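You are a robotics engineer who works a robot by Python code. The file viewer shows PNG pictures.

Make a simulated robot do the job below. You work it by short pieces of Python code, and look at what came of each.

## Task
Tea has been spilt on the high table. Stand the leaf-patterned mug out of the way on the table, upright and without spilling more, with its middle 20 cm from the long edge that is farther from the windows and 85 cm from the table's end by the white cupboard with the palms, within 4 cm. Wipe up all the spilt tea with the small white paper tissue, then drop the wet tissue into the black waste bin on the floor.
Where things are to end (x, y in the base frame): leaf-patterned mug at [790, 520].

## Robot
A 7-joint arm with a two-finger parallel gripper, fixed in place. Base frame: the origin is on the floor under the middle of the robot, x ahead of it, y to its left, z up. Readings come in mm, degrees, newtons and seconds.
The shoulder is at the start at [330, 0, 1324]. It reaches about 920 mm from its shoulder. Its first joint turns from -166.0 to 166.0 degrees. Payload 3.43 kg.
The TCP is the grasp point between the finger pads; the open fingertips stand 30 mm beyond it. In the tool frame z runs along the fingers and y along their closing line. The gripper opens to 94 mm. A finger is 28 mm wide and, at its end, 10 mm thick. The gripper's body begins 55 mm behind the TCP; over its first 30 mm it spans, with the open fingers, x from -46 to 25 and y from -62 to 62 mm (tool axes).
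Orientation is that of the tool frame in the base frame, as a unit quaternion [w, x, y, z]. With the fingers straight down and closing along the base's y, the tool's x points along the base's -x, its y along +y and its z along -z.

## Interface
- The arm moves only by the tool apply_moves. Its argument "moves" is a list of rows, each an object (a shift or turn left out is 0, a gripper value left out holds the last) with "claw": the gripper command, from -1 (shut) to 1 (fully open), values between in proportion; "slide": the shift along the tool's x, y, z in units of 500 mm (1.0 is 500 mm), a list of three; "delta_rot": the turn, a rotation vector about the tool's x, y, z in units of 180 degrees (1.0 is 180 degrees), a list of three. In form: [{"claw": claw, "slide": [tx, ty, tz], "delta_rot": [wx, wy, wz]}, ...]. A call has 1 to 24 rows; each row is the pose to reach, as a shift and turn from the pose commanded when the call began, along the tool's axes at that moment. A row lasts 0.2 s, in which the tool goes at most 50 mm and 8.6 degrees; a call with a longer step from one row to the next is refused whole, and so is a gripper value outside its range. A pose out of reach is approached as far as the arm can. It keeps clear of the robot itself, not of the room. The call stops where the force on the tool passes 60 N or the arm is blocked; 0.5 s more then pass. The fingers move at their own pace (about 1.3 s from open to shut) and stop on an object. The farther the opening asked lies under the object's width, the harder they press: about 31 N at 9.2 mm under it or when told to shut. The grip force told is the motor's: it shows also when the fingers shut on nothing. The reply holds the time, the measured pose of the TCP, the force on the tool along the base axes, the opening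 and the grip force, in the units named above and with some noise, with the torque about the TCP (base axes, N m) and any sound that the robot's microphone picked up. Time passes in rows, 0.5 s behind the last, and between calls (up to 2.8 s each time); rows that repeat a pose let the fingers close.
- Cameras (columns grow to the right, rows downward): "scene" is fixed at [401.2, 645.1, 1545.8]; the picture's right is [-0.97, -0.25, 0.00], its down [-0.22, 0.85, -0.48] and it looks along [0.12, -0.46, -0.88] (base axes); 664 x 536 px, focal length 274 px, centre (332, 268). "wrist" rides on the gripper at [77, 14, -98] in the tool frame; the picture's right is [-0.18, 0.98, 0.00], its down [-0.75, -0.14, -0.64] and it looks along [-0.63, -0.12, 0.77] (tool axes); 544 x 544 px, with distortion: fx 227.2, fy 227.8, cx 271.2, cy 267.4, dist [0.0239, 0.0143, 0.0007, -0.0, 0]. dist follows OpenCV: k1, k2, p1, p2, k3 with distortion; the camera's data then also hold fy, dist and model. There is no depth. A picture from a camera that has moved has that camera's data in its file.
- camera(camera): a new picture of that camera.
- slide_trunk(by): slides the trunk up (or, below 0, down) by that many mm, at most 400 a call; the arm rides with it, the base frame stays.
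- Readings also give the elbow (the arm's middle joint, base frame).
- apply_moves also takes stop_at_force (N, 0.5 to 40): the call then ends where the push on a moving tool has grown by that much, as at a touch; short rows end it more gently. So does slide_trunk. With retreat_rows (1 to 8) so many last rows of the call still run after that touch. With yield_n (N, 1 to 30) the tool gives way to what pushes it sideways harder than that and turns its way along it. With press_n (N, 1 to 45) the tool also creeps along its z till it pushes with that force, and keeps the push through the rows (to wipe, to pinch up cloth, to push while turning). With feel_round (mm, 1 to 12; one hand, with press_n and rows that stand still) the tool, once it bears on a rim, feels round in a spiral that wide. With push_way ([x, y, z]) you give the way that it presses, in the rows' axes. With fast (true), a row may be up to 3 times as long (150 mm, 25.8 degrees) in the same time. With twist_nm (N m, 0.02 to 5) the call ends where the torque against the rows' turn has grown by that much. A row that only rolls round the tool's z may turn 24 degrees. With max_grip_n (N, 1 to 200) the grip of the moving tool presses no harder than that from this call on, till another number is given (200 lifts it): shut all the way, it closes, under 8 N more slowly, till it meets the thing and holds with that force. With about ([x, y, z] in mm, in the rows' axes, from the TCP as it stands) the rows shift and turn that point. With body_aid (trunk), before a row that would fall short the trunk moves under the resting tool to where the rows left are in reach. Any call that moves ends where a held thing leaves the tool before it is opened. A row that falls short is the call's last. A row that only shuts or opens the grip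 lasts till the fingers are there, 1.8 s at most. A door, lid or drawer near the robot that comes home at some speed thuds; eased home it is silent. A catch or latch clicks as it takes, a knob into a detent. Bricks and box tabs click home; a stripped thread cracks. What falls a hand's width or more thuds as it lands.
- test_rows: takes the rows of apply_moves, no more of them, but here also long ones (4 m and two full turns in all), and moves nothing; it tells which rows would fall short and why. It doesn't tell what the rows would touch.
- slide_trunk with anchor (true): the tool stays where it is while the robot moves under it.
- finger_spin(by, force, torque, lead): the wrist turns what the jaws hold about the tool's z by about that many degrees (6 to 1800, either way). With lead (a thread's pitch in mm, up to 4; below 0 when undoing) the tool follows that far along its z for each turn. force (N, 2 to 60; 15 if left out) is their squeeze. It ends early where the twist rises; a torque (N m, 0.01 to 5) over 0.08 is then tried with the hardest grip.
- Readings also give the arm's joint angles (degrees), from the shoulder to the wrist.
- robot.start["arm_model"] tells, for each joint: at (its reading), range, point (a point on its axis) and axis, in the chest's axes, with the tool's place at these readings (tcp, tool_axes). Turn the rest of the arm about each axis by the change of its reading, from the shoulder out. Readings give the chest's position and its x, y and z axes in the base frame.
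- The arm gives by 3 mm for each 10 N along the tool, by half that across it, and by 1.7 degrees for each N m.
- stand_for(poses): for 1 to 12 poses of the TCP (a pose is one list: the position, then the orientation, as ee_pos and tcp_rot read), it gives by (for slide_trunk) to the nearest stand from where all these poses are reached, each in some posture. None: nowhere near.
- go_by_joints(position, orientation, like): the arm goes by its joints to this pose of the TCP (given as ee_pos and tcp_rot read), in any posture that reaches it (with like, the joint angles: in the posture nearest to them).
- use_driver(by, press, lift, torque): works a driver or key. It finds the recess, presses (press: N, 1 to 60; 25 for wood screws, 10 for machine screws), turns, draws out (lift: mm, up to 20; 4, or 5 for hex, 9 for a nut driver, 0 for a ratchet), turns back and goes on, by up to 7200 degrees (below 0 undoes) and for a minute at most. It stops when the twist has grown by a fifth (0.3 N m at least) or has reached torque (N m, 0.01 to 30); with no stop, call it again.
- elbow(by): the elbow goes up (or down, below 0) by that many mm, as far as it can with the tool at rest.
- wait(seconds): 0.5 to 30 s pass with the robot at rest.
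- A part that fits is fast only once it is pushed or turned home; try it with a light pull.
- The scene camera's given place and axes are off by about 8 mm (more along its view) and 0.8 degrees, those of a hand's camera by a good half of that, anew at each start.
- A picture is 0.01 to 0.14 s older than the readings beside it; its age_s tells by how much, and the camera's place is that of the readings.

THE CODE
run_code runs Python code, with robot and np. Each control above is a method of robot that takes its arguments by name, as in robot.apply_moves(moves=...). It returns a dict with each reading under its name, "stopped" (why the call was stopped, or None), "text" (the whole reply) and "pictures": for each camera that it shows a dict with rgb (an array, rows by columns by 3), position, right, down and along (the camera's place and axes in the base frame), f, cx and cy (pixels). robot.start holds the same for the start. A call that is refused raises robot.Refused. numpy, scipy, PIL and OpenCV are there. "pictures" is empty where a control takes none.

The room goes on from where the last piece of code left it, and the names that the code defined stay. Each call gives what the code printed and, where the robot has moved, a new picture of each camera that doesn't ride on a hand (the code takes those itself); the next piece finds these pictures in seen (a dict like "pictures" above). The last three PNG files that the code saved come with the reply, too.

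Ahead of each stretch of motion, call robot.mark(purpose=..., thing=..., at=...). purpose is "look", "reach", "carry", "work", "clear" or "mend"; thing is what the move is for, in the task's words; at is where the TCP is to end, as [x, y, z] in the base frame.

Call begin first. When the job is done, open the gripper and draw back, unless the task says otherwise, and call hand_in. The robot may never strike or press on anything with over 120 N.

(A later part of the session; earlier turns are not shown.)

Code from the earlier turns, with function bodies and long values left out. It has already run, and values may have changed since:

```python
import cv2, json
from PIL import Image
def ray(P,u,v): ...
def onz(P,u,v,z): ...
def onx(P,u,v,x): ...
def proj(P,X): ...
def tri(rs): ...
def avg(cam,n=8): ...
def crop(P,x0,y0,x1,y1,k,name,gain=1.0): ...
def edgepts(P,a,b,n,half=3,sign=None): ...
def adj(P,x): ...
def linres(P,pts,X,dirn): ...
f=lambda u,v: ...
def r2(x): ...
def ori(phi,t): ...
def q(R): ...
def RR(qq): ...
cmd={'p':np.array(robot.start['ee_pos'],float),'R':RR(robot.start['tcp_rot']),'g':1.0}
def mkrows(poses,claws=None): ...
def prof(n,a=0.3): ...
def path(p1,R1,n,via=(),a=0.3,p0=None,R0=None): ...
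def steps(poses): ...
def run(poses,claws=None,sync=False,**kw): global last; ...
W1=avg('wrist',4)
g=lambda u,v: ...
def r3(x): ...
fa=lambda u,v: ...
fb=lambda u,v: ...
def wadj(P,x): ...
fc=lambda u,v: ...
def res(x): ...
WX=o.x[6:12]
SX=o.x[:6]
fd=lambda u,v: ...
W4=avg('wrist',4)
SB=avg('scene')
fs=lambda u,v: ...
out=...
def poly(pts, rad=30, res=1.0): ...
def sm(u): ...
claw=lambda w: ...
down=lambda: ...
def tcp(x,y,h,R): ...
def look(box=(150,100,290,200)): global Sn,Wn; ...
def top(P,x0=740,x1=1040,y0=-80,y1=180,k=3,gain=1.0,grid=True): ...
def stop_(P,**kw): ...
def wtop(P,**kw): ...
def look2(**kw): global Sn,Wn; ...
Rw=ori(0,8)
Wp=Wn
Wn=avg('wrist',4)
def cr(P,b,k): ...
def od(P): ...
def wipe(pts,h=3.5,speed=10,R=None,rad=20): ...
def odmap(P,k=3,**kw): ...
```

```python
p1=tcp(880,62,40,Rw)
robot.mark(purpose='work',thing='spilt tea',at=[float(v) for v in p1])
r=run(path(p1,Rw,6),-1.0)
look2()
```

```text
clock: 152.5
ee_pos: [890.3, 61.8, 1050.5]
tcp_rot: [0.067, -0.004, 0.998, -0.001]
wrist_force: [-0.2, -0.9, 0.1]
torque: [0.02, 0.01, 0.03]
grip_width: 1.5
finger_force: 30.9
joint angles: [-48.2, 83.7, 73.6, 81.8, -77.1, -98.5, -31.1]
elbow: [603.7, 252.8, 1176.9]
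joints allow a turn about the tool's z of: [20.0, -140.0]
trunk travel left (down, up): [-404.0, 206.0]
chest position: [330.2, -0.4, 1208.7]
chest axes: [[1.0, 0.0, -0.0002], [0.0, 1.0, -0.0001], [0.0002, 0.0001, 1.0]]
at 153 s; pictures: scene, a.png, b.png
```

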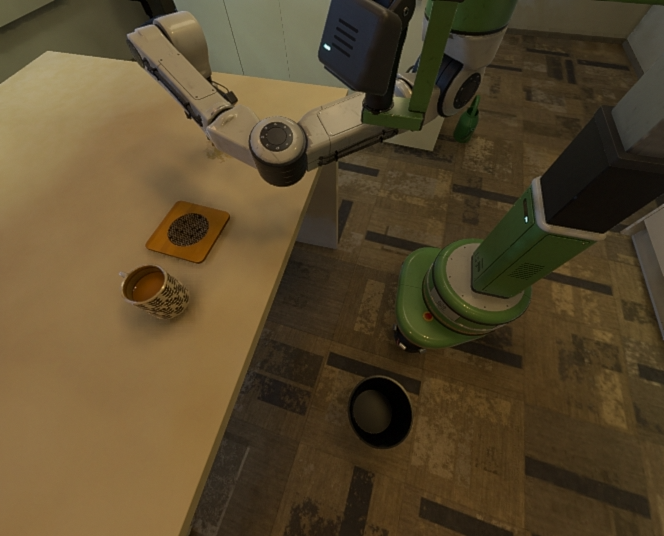

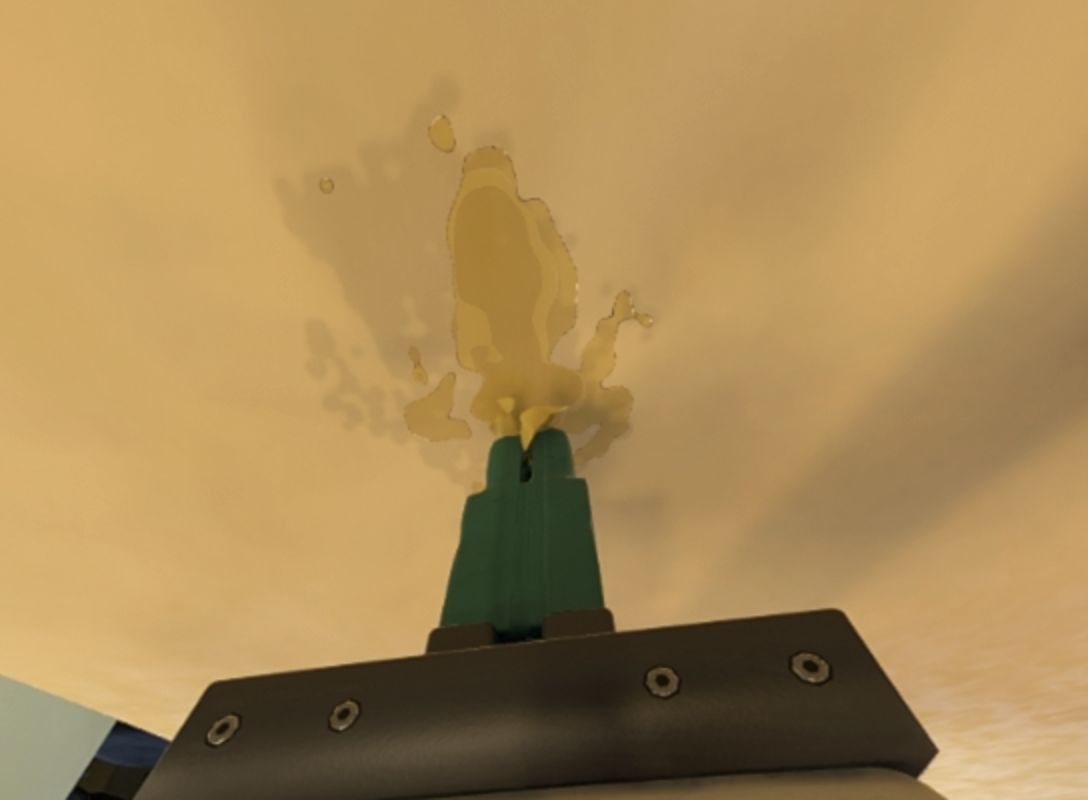

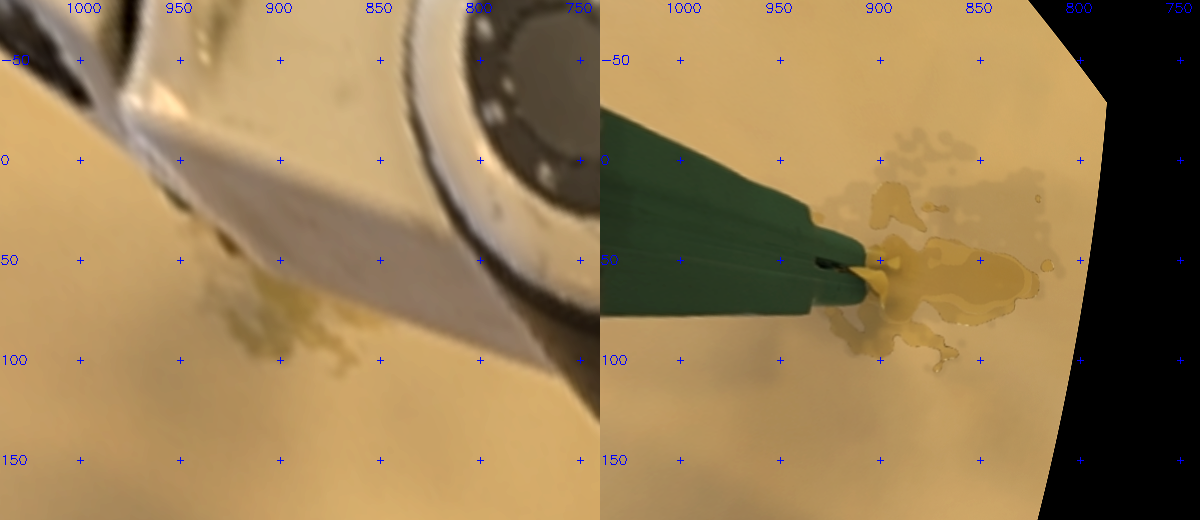

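```python
robot.mark(purpose='look',thing='small white paper tissue',at=[float(v) for v in cmd['p']])
last=robot.elbow(by=130);print(last['text'])
Sn=avg('scene',12);crop(Sn,170,100,270,180,12,'b.png',1.5)
Wn=avg('wrist',6);crop(Wn,210,170,320,260,10,'a.png',1.2)
```

```text
clock: 153.4
ee_pos: [890.5, 62.0, 1050.3]
tcp_rot: [0.067, -0.004, 0.998, -0.001]
wrist_force: [0.7, 0.5, 0.0]
torque: [0.0, -0.01, 0.02]
grip_width: 1.5
finger_force: 31.1
joint angles: [-48.2, 83.7, 73.7, 81.8, -77.1, -98.5, -31.1]
elbow: [603.7, 252.8, 1176.9]
out of reach, approached as far as the arm can: row 1
trunk travel left (down, up): [-404.0, 206.0]
chest position: [330.3, -0.4, 1208.7]
chest axes: [[1.0, 0.0, -0.0002], [0.0, 1.0, -0.0001], [0.0002, 0.0001, 1.0]]
at 154 s; pictures: scene, b.png, a.png
```

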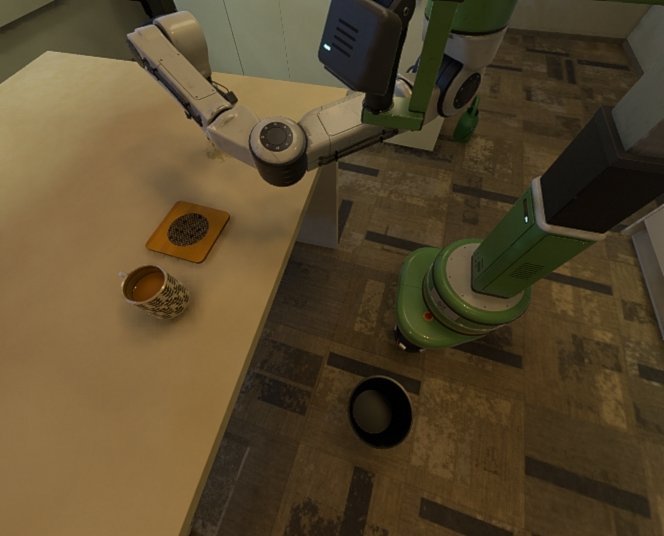

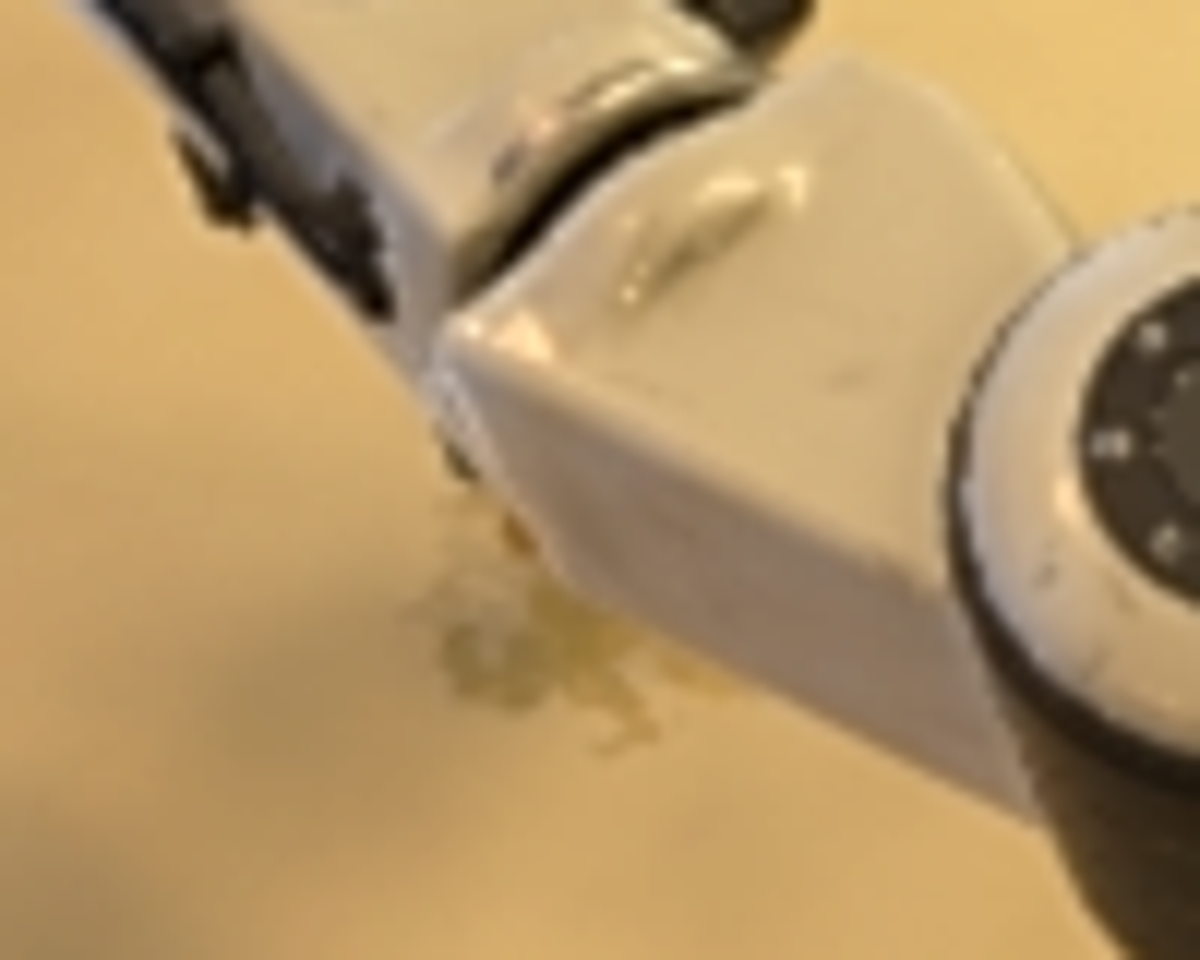

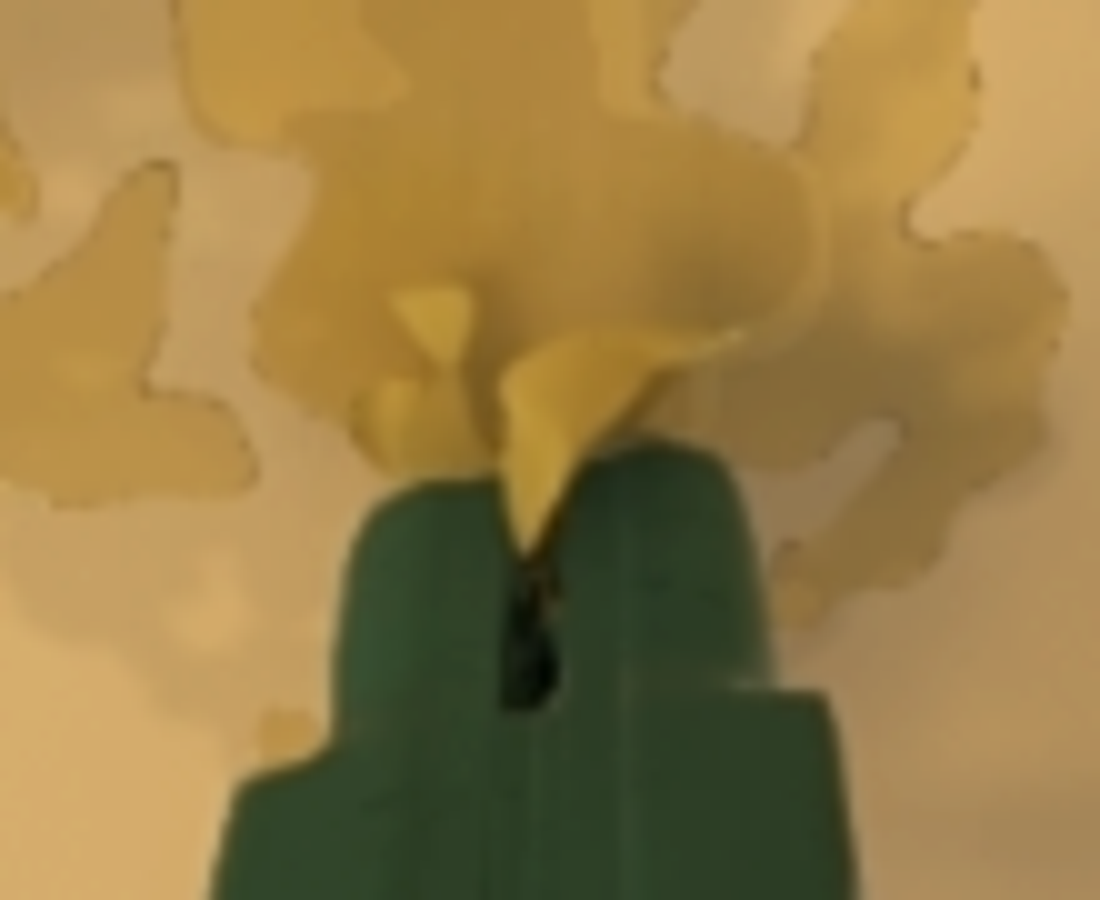

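```python
Wref=Wn
Rw=ori(25,22)
p1=tcp(868,58,16,Rw)
P=path(p1,Rw,9,via=[(cmd['p']+p1)/2+[0,0,8]]);print(steps(P),robot.test_rows(moves=mkrows(P))['text'])
robot.mark(purpose='work',thing='spilt tea',at=[float(v) for v in p1])
r=run(P,-1.0)
look2();Sn=avg('scene',12);crop(Sn,170,100,270,180,12,'c.png',1.5)
```

```text
(np.float64(4.586227726016113), np.float64(4.211147575640981)) every row is in reach
clock: 155.6
ee_pos: [869.3, 57.8, 1027.6]
tcp_rot: [0.181, -0.215, 0.959, 0.043]
wrist_force: [0.8, -0.5, -0.9]
torque: [0.0, 0.0, 0.01]
grip_width: 1.5
finger_force: 31.1
joint angles: [-52.0, 81.6, 76.4, 98.0, -63.1, -96.5, -65.8]
elbow: [583.1, 266.0, 1162.3]
joints allow a turn about the tool's z of: [10.0, -120.0]
trunk travel left (down, up): [-404.0, 206.0]
chest position: [328.9, 0.7, 1206.8]
chest axes: [[1.0, 0.0, -0.0002], [0.0, 1.0, -0.0001], [0.0002, 0.0001, 1.0]]
at 156 s; pictures: scene, a.png, b.png, c.png
```

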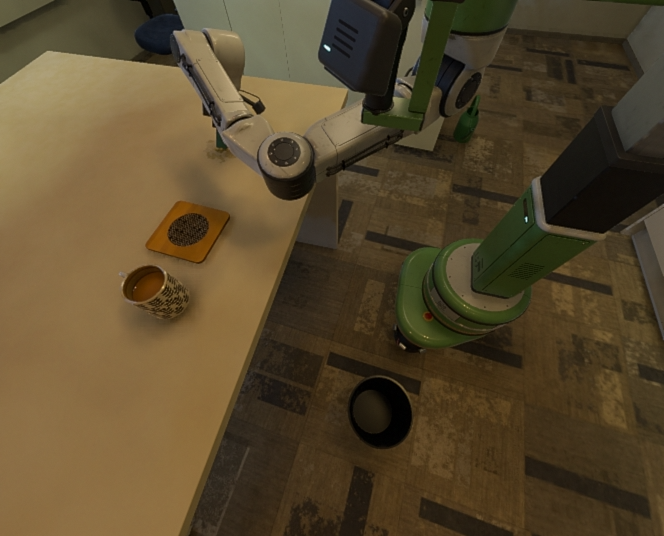

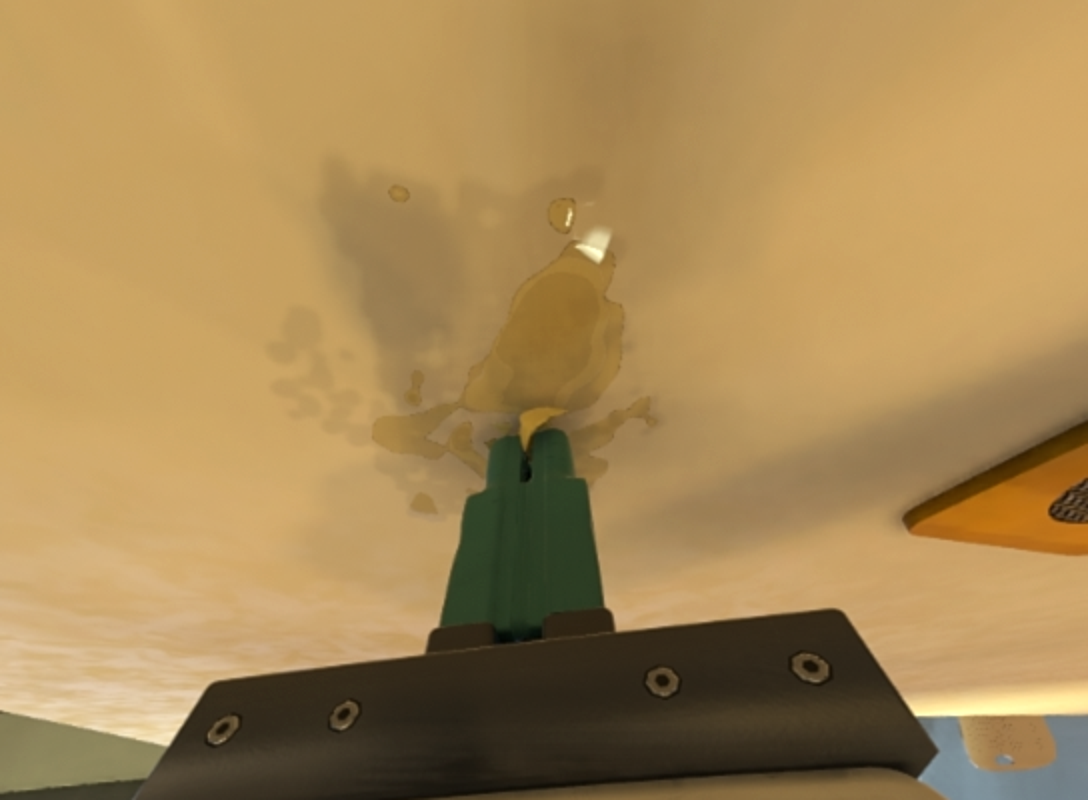

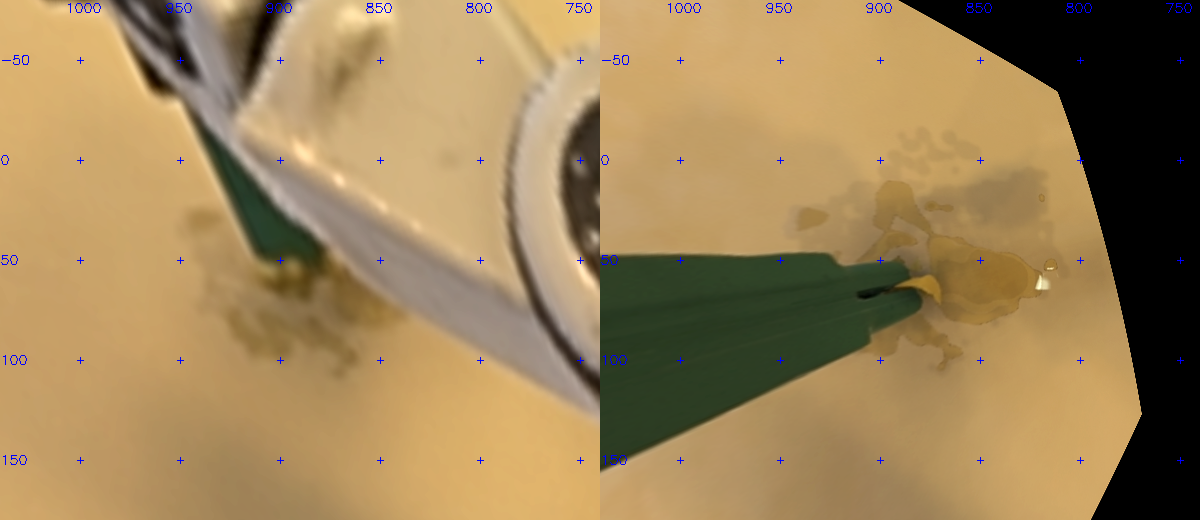

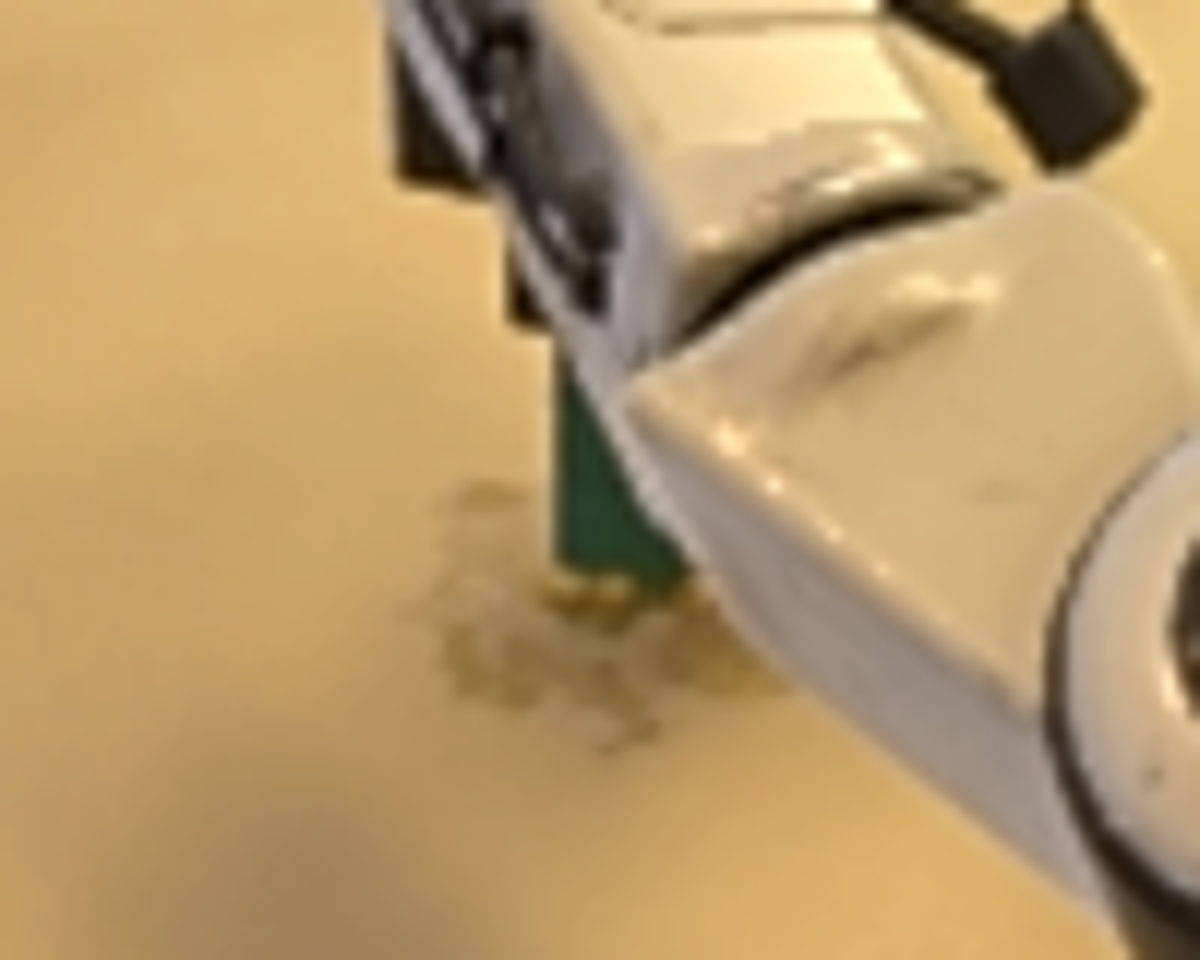

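```python
OFF=np.array([15,6])
def mop(pts,**kw): wipe([tuple(np.array(p[:2])-OFF)+tuple(p[2:]) for p in pts],R=Rw,**kw)
mop([(868,52),(822,54),(826,71),(872,73),(900,75)],speed=8,h=12,rad=10)
look2()
```

```text
160.9 [836.4, 46.2, 1024.3] [0.2, 1.2, -0.3] 1.5 [576.1, 277.7, 1153.1] None
165.9 [814.2, 61.2, 1025.0] [0.6, -0.6, 0.0] 1.5 [555.0, 290.7, 1151.9] None
170.8 [851.0, 66.4, 1023.6] [0.2, 0.1, 0.2] 1.5 [569.5, 279.5, 1157.8] None
175.9 [887.5, 69.0, 1024.3] [-0.8, -0.4, -0.2] 1.5 [587.8, 264.5, 1160.6] None
at 176 s; pictures: scene, a.png, b.png
```

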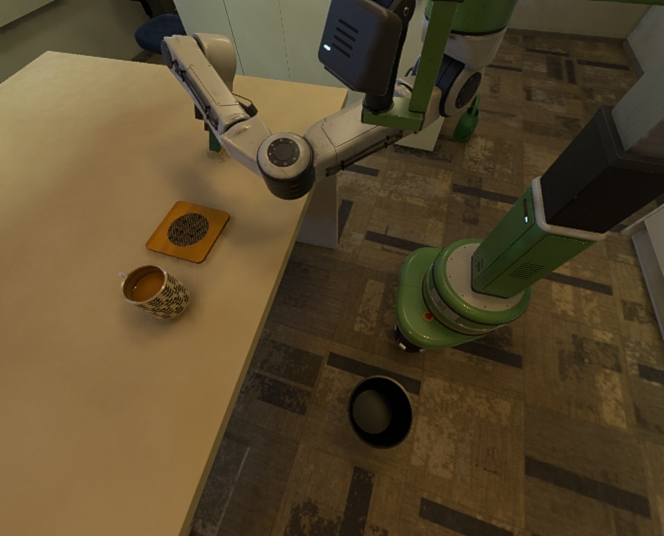

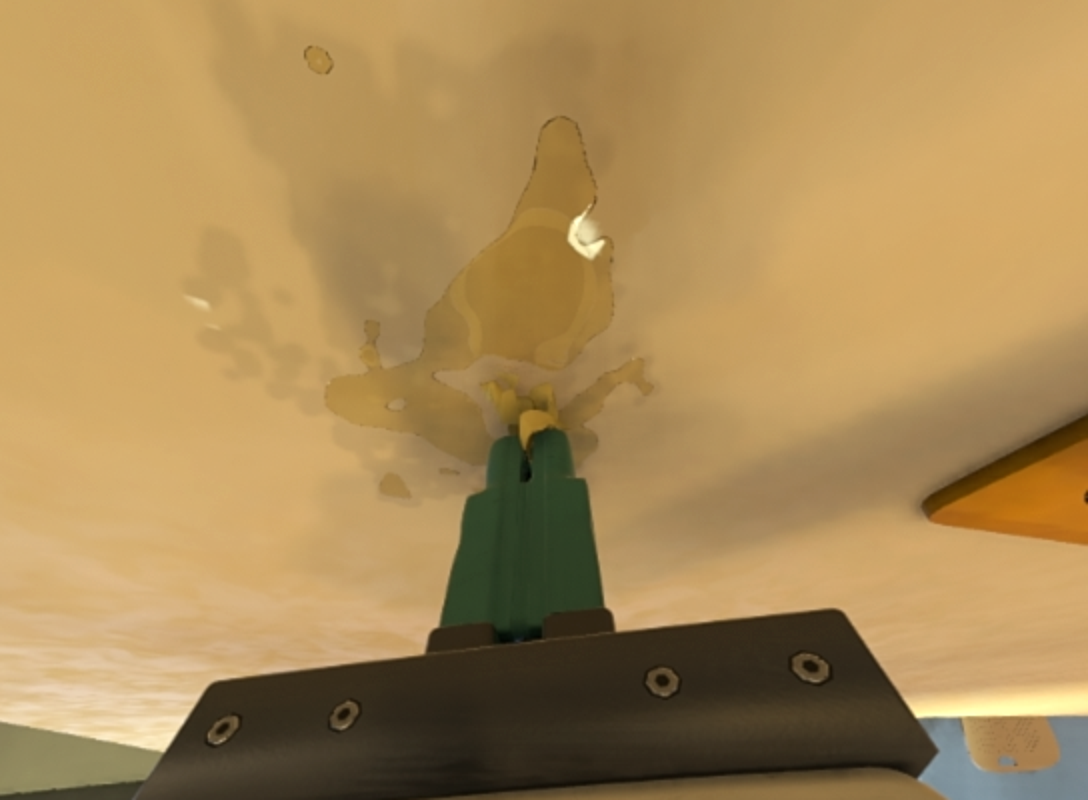

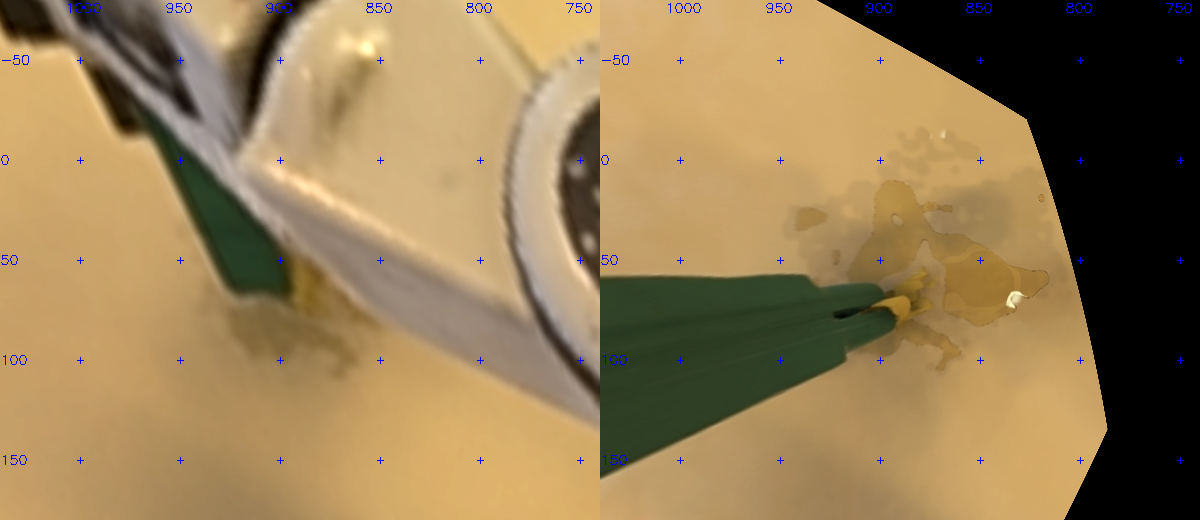

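```python
Wref2=Wn
p1=tcp(838,56,9,Rw)
robot.mark(purpose='work',thing='spilt tea',at=[float(v) for v in p1])
r=run(path(p1,Rw,16,a=.15),-1.0,max_grip_n=6)
Wa=avg('wrist',4)
last=robot.wait(seconds=15);print(last['grip_width'],last['finger_force'],last['mean force'])
Wb=avg('wrist',4)
b=(170,130,370,280)
Image.fromarray(np.vstack([cr(Wa,b,5),cr(Wb,b,5)])).save('a.png')
Sn=avg('scene',12);crop(Sn,170,100,270,180,12,'c.png',1.5)
```

```text
clock: 179.4
ee_pos: [841.0, 55.7, 1019.9]
tcp_rot: [0.181, -0.216, 0.958, 0.044]
wrist_force: [0.8, 0.6, 0.6]
torque: [0.0, 0.01, -0.01]
grip_width: 1.8
finger_force: 7.0
joint angles: [-54.7, 80.2, 77.1, 104.6, -62.8, -98.1, -69.0]
elbow: [572.3, 278.5, 1152.1]
joints allow a turn about the tool's z of: [10.0, -110.0]
trunk travel left (down, up): [-404.0, 206.0]
chest position: [330.5, 0.1, 1208.5]
chest axes: [[1.0, 0.0, -0.0002], [0.0, 1.0, -0.0001], [0.0002, 0.0001, 1.0]]
1.8 6.4 [0.09, 0.03, -0.04]
at 194 s; pictures: scene, a.png, c.png
```

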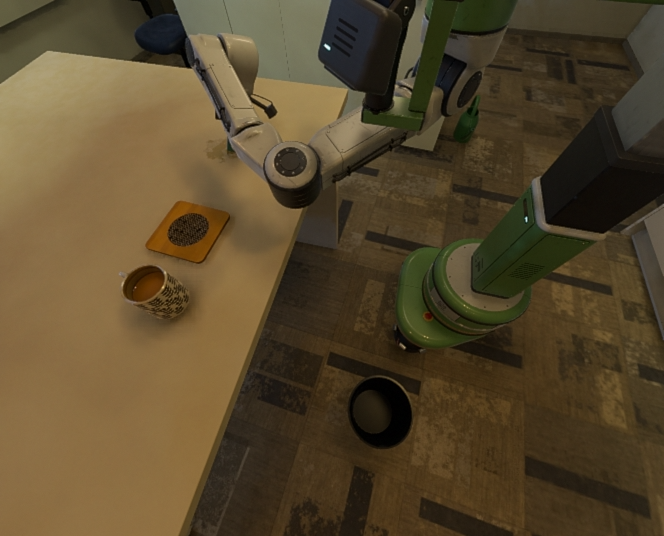

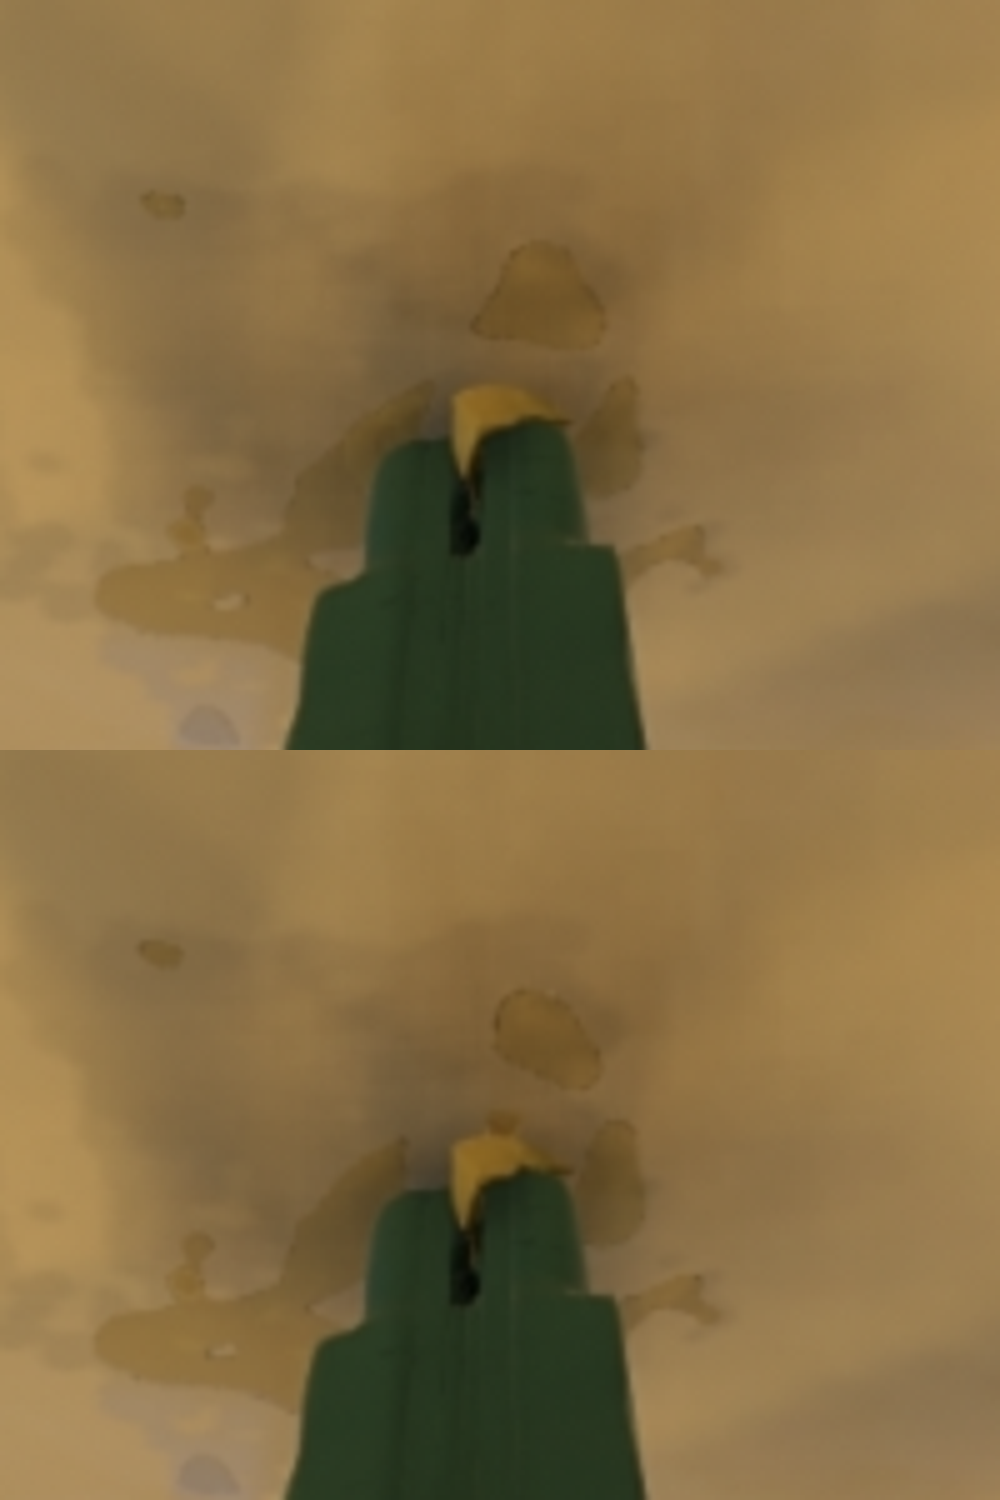

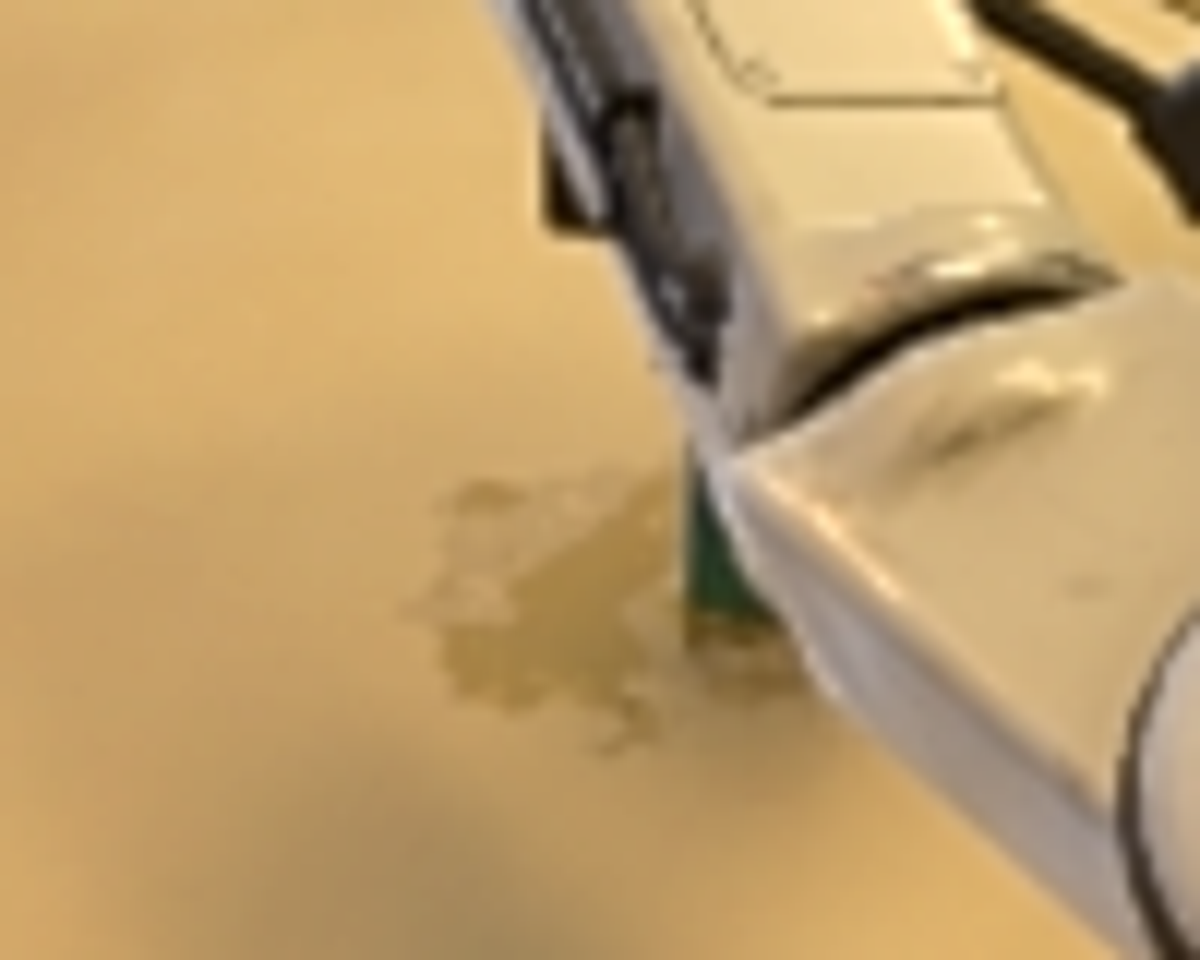

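```python
def dab(x,y,h=8,up=22,n=8):
    p1=tcp(x,y,h,Rw);robot.mark(purpose='work',thing='spilt tea',at=[float(v) for v in p1])
    import io,contextlib
    with contextlib.redirect_stdout(io.StringIO()): r=run(path(p1,Rw,n,via=[cmd['p']+[0,0,up],p1+[0,0,up]]),-1.0)
    print(r['clock'],r['ee_pos'],r['wrist_force'],r['grip_width'],r['finger_force'],r['stopped'])
dab(893,62)
look2()
```

```text
196.4 [894.7, 60.7, 1020.6] [0.2, 0.0, 0.2] 1.8 7.0 None
at 196 s; pictures: scene, a.png, b.png
```

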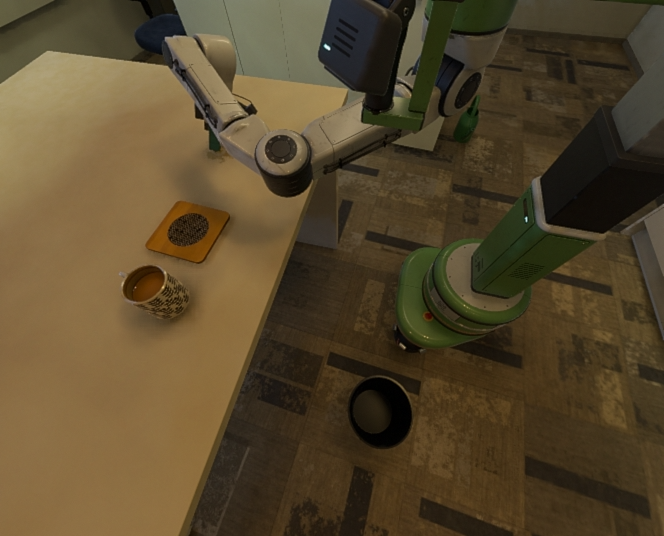

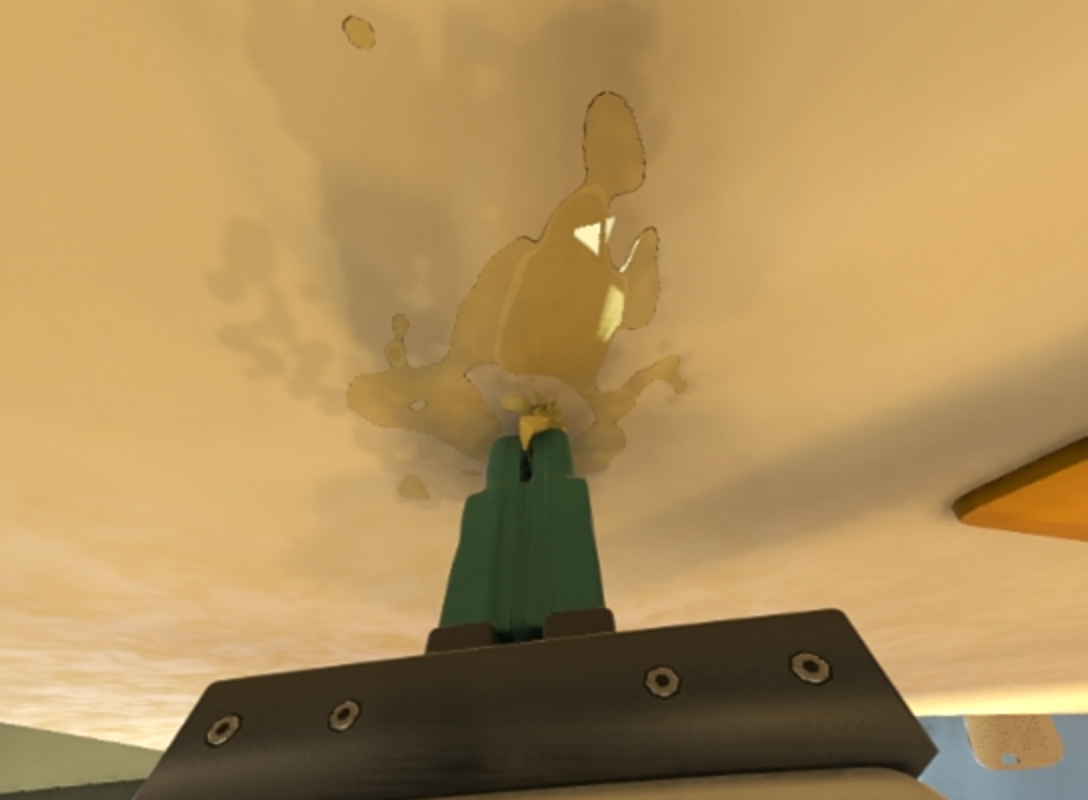

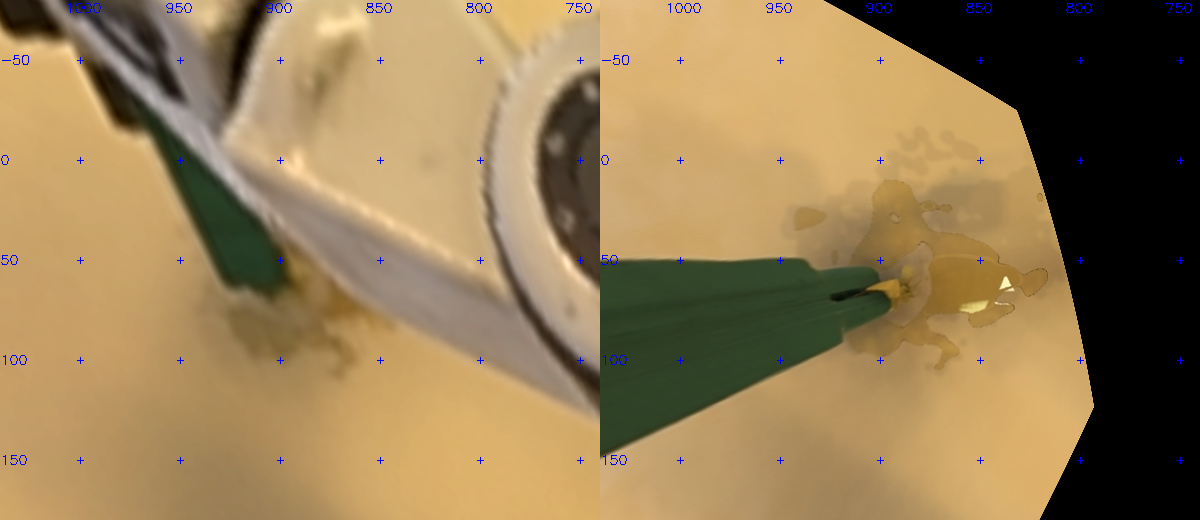

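```python
def lin(im): im=im/255.;return np.where(im<=.04045,im/12.92,((im+.055)/1.055)**2.4)+1e-4
def maps(P,scene=False):
    if scene: Q=adj(P,SX);Q['zt']=977.8
    else: Q=wadj(P,WX)
    im=top(Q,k=1,grid=False).astype(float);L=lin(im)
    aG=np.log(L[...,0]/L[...,1]);aB=np.log(L[...,0]/L[...,2]);ok=(im[...,0]>70)&(im[...,0]>im[...,1]*1.1)
    return im,aG-np.median(aG[ok]),aB-np.median(aB[ok]),ok
import matplotlib
out=[]
for nm,P,sc in (('SB',SB,True),('W4',W4,False),('W1',W1,False),('Wp63',Wp,False),('t152',Wref,False),('t176',Wref2,False),('now',Wn,False)):
    im,aG,aB,ok=maps(P,sc);m=ok&(aB>0.35);m[:70]=False;m[195:]=False;m[:,:80]=False;m[:,245:]=False
    print(nm,'area',m.sum(),'sumG',aG[m].sum().round(),'sumB',aB[m].sum().round(),'p90 G',np.percentile(aG[m],90).round(2),'p90 B',np.percentile(aB[m],90).round(2),'rgb',im[80+55,1040-848],im[80+130,1040-848])
    out.append((aG[m],aB[m]))
for i in (1,2,3,4):
    aG,aB=out[i];print([ (b,np.median(aG[(aB>b-.2)&(aB<b+.2)]).round(3)) for b in (.6,1,1.5,2,3,4) if ((aB>b-.2)&(aB<b+.2)).sum()>10])
```

```text
Traceback (most recent call last):
  File "code40", line 9, in <module>
    import matplotlib
ModuleNotFoundError: No module named 'matplotlib'
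at 196 s; pictures: none, as the robot has not moved
```

```python
out=[]
for nm,P,sc in (('SB',SB,True),('W4',W4,False),('W1',W1,False),('Wp63',Wp,False),('t152',Wref,False),('t176',Wref2,False),('now',Wn,False)):
    im,aG,aB,ok=maps(P,sc);m=ok&(aB>0.35);m[:70]=False;m[195:]=False;m[:,:80]=False;m[:,245:]=False
    print(nm,'area',m.sum(),'sumG',aG[m].sum().round(),'sumB',aB[m].sum().round(),'p90 G',np.percentile(aG[m],90).round(2),'p90 B',np.percentile(aB[m],90).round(2),'rgb',im[80+55,1040-848],im[80+130,1040-848])
    out.append((aG[m],aB[m]))
for i in (1,2,3,4):
    aG,aB=out[i];print([ (b,float(np.median(aG[(aB>b-.2)&(aB<b+.2)]).round(3))) for b in (.6,1,1.5,2,3,4) if ((aB>b-.2)&(aB<b+.2)).sum()>10])
crop(Wn,150,30,360,260,5,'a.png',1.2)
```

```text
SB area 7326 sumG 2113.0 sumB 13219.0 p90 G 0.4 p90 B 2.85 rgb [110.  74.   4.] [148. 120.  75.]
W4 area 6188 sumG 1945.0 sumB 20445.0 p90 G 0.46 p90 B 6.3 rgb [137.  90.   0.] [0. 0. 0.]
W1 area 6450 sumG 1944.0 sumB 14350.0 p90 G 0.45 p90 B 4.17 rgb [135.  87.   3.] [0. 0. 0.]
Wp63 area 7989 sumG 1141.0 sumB 7731.0 p90 G 0.26 p90 B 1.38 rgb [167. 126.  47.] [172. 138.  84.]
t152 area 3752 sumG 363.0 sumB 2465.0 p90 G 0.13 p90 B 0.9 rgb [145. 110.  48.] [161. 128.  80.]
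t176 area 2886 sumG 313.0 sumB 1920.0 p90 G 0.16 p90 B 0.93 rgb [145. 109.  46.] [184. 148.  91.]
now area 2890 sumG 355.0 sumB 2037.0 p90 G 0.18 p90 B 1.07 rgb [148. 110.  44.] [196. 157.  98.]
[(0.6, 0.128), (1, 0.146), (1.5, 0.192), (2, 0.229), (3, 0.32), (4, 0.399)]
[(0.6, 0.157), (1, 0.196), (1.5, 0.22), (2, 0.278), (3, 0.363), (4, 0.429)]
[(0.6, 0.082), (1, 0.136), (1.5, 0.183)]
[(0.6, 0.094), (1, 0.132)]
at 196 s; pictures: a.png
```

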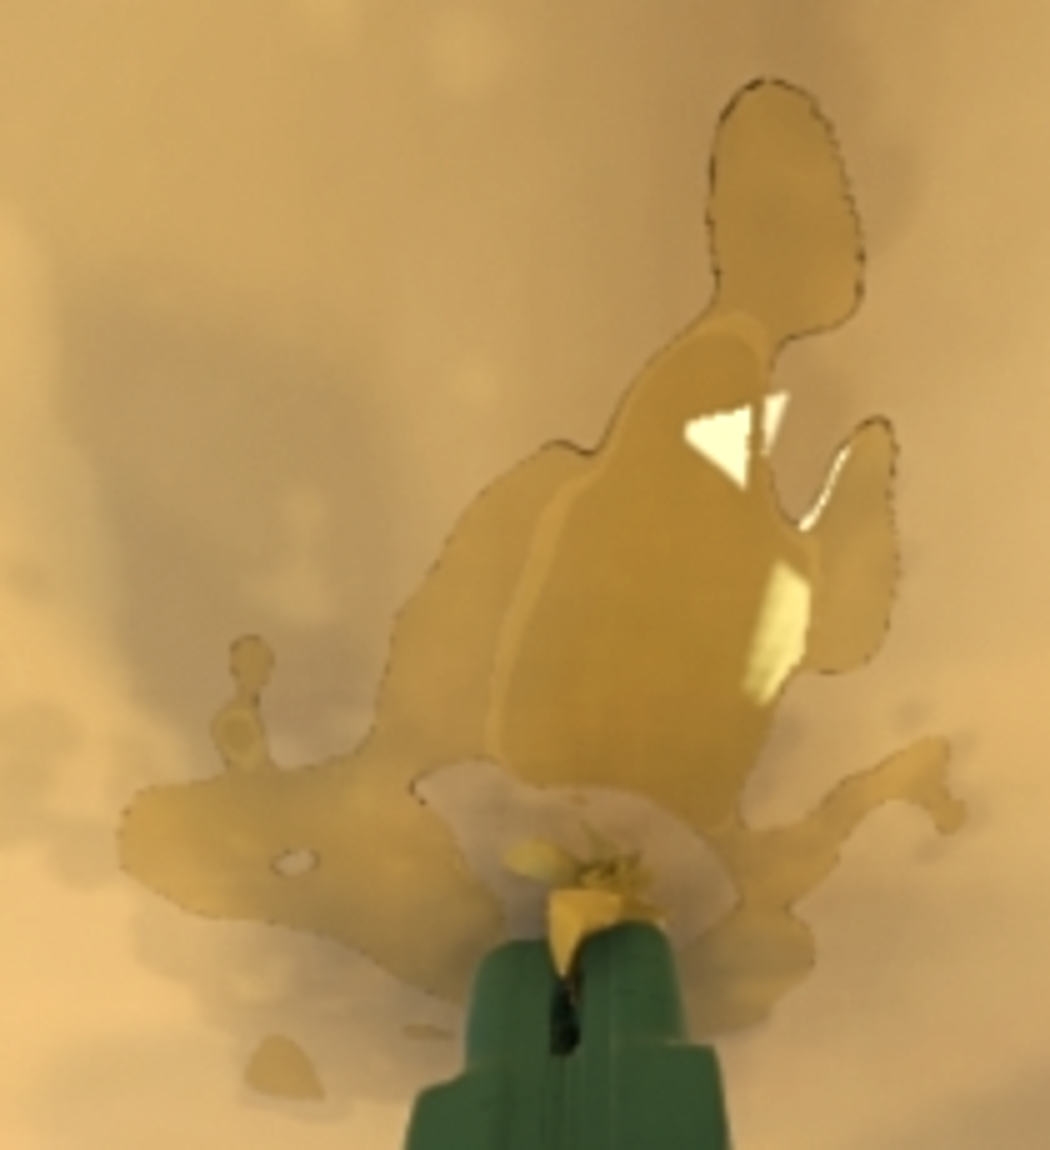

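```python
p0=cmd['p'].copy();p1=p0+[0,0,30]
robot.mark(purpose='mend',thing='small white paper tissue',at=[float(v) for v in p1])
P=[(p0+[0,0,dz],Rw) for dz in (0.5,1,2,4,8,15,23,28,30)]
r=run(P,[claw(w) for w in (14,24,34,44,44,44,44,44,44)])
look2();crop(Wn,170,110,370,280,6,'c.png',1.2)
```

```text
clock: 199.5
ee_pos: [895.7, 62.9, 1049.6]
tcp_rot: [0.182, -0.214, 0.959, 0.043]
wrist_force: [0.3, 0.5, -1.2]
torque: [0.01, 0.0, 0.02]
grip_width: 43.5
finger_force: 0.0
joint angles: [-49.5, 83.3, 74.1, 92.1, -63.6, -96.6, -62.1]
elbow: [598.0, 260.8, 1175.2]
joints allow a turn about the tool's z of: [0.0, -120.0]
trunk travel left (down, up): [-404.0, 206.0]
chest position: [330.5, 0.1, 1208.0]
chest axes: [[1.0, 0.0, -0.0002], [0.0, 1.0, -0.0001], [0.0002, 0.0001, 1.0]]
at 200 s; pictures: scene, a.png, b.png, c.png
```

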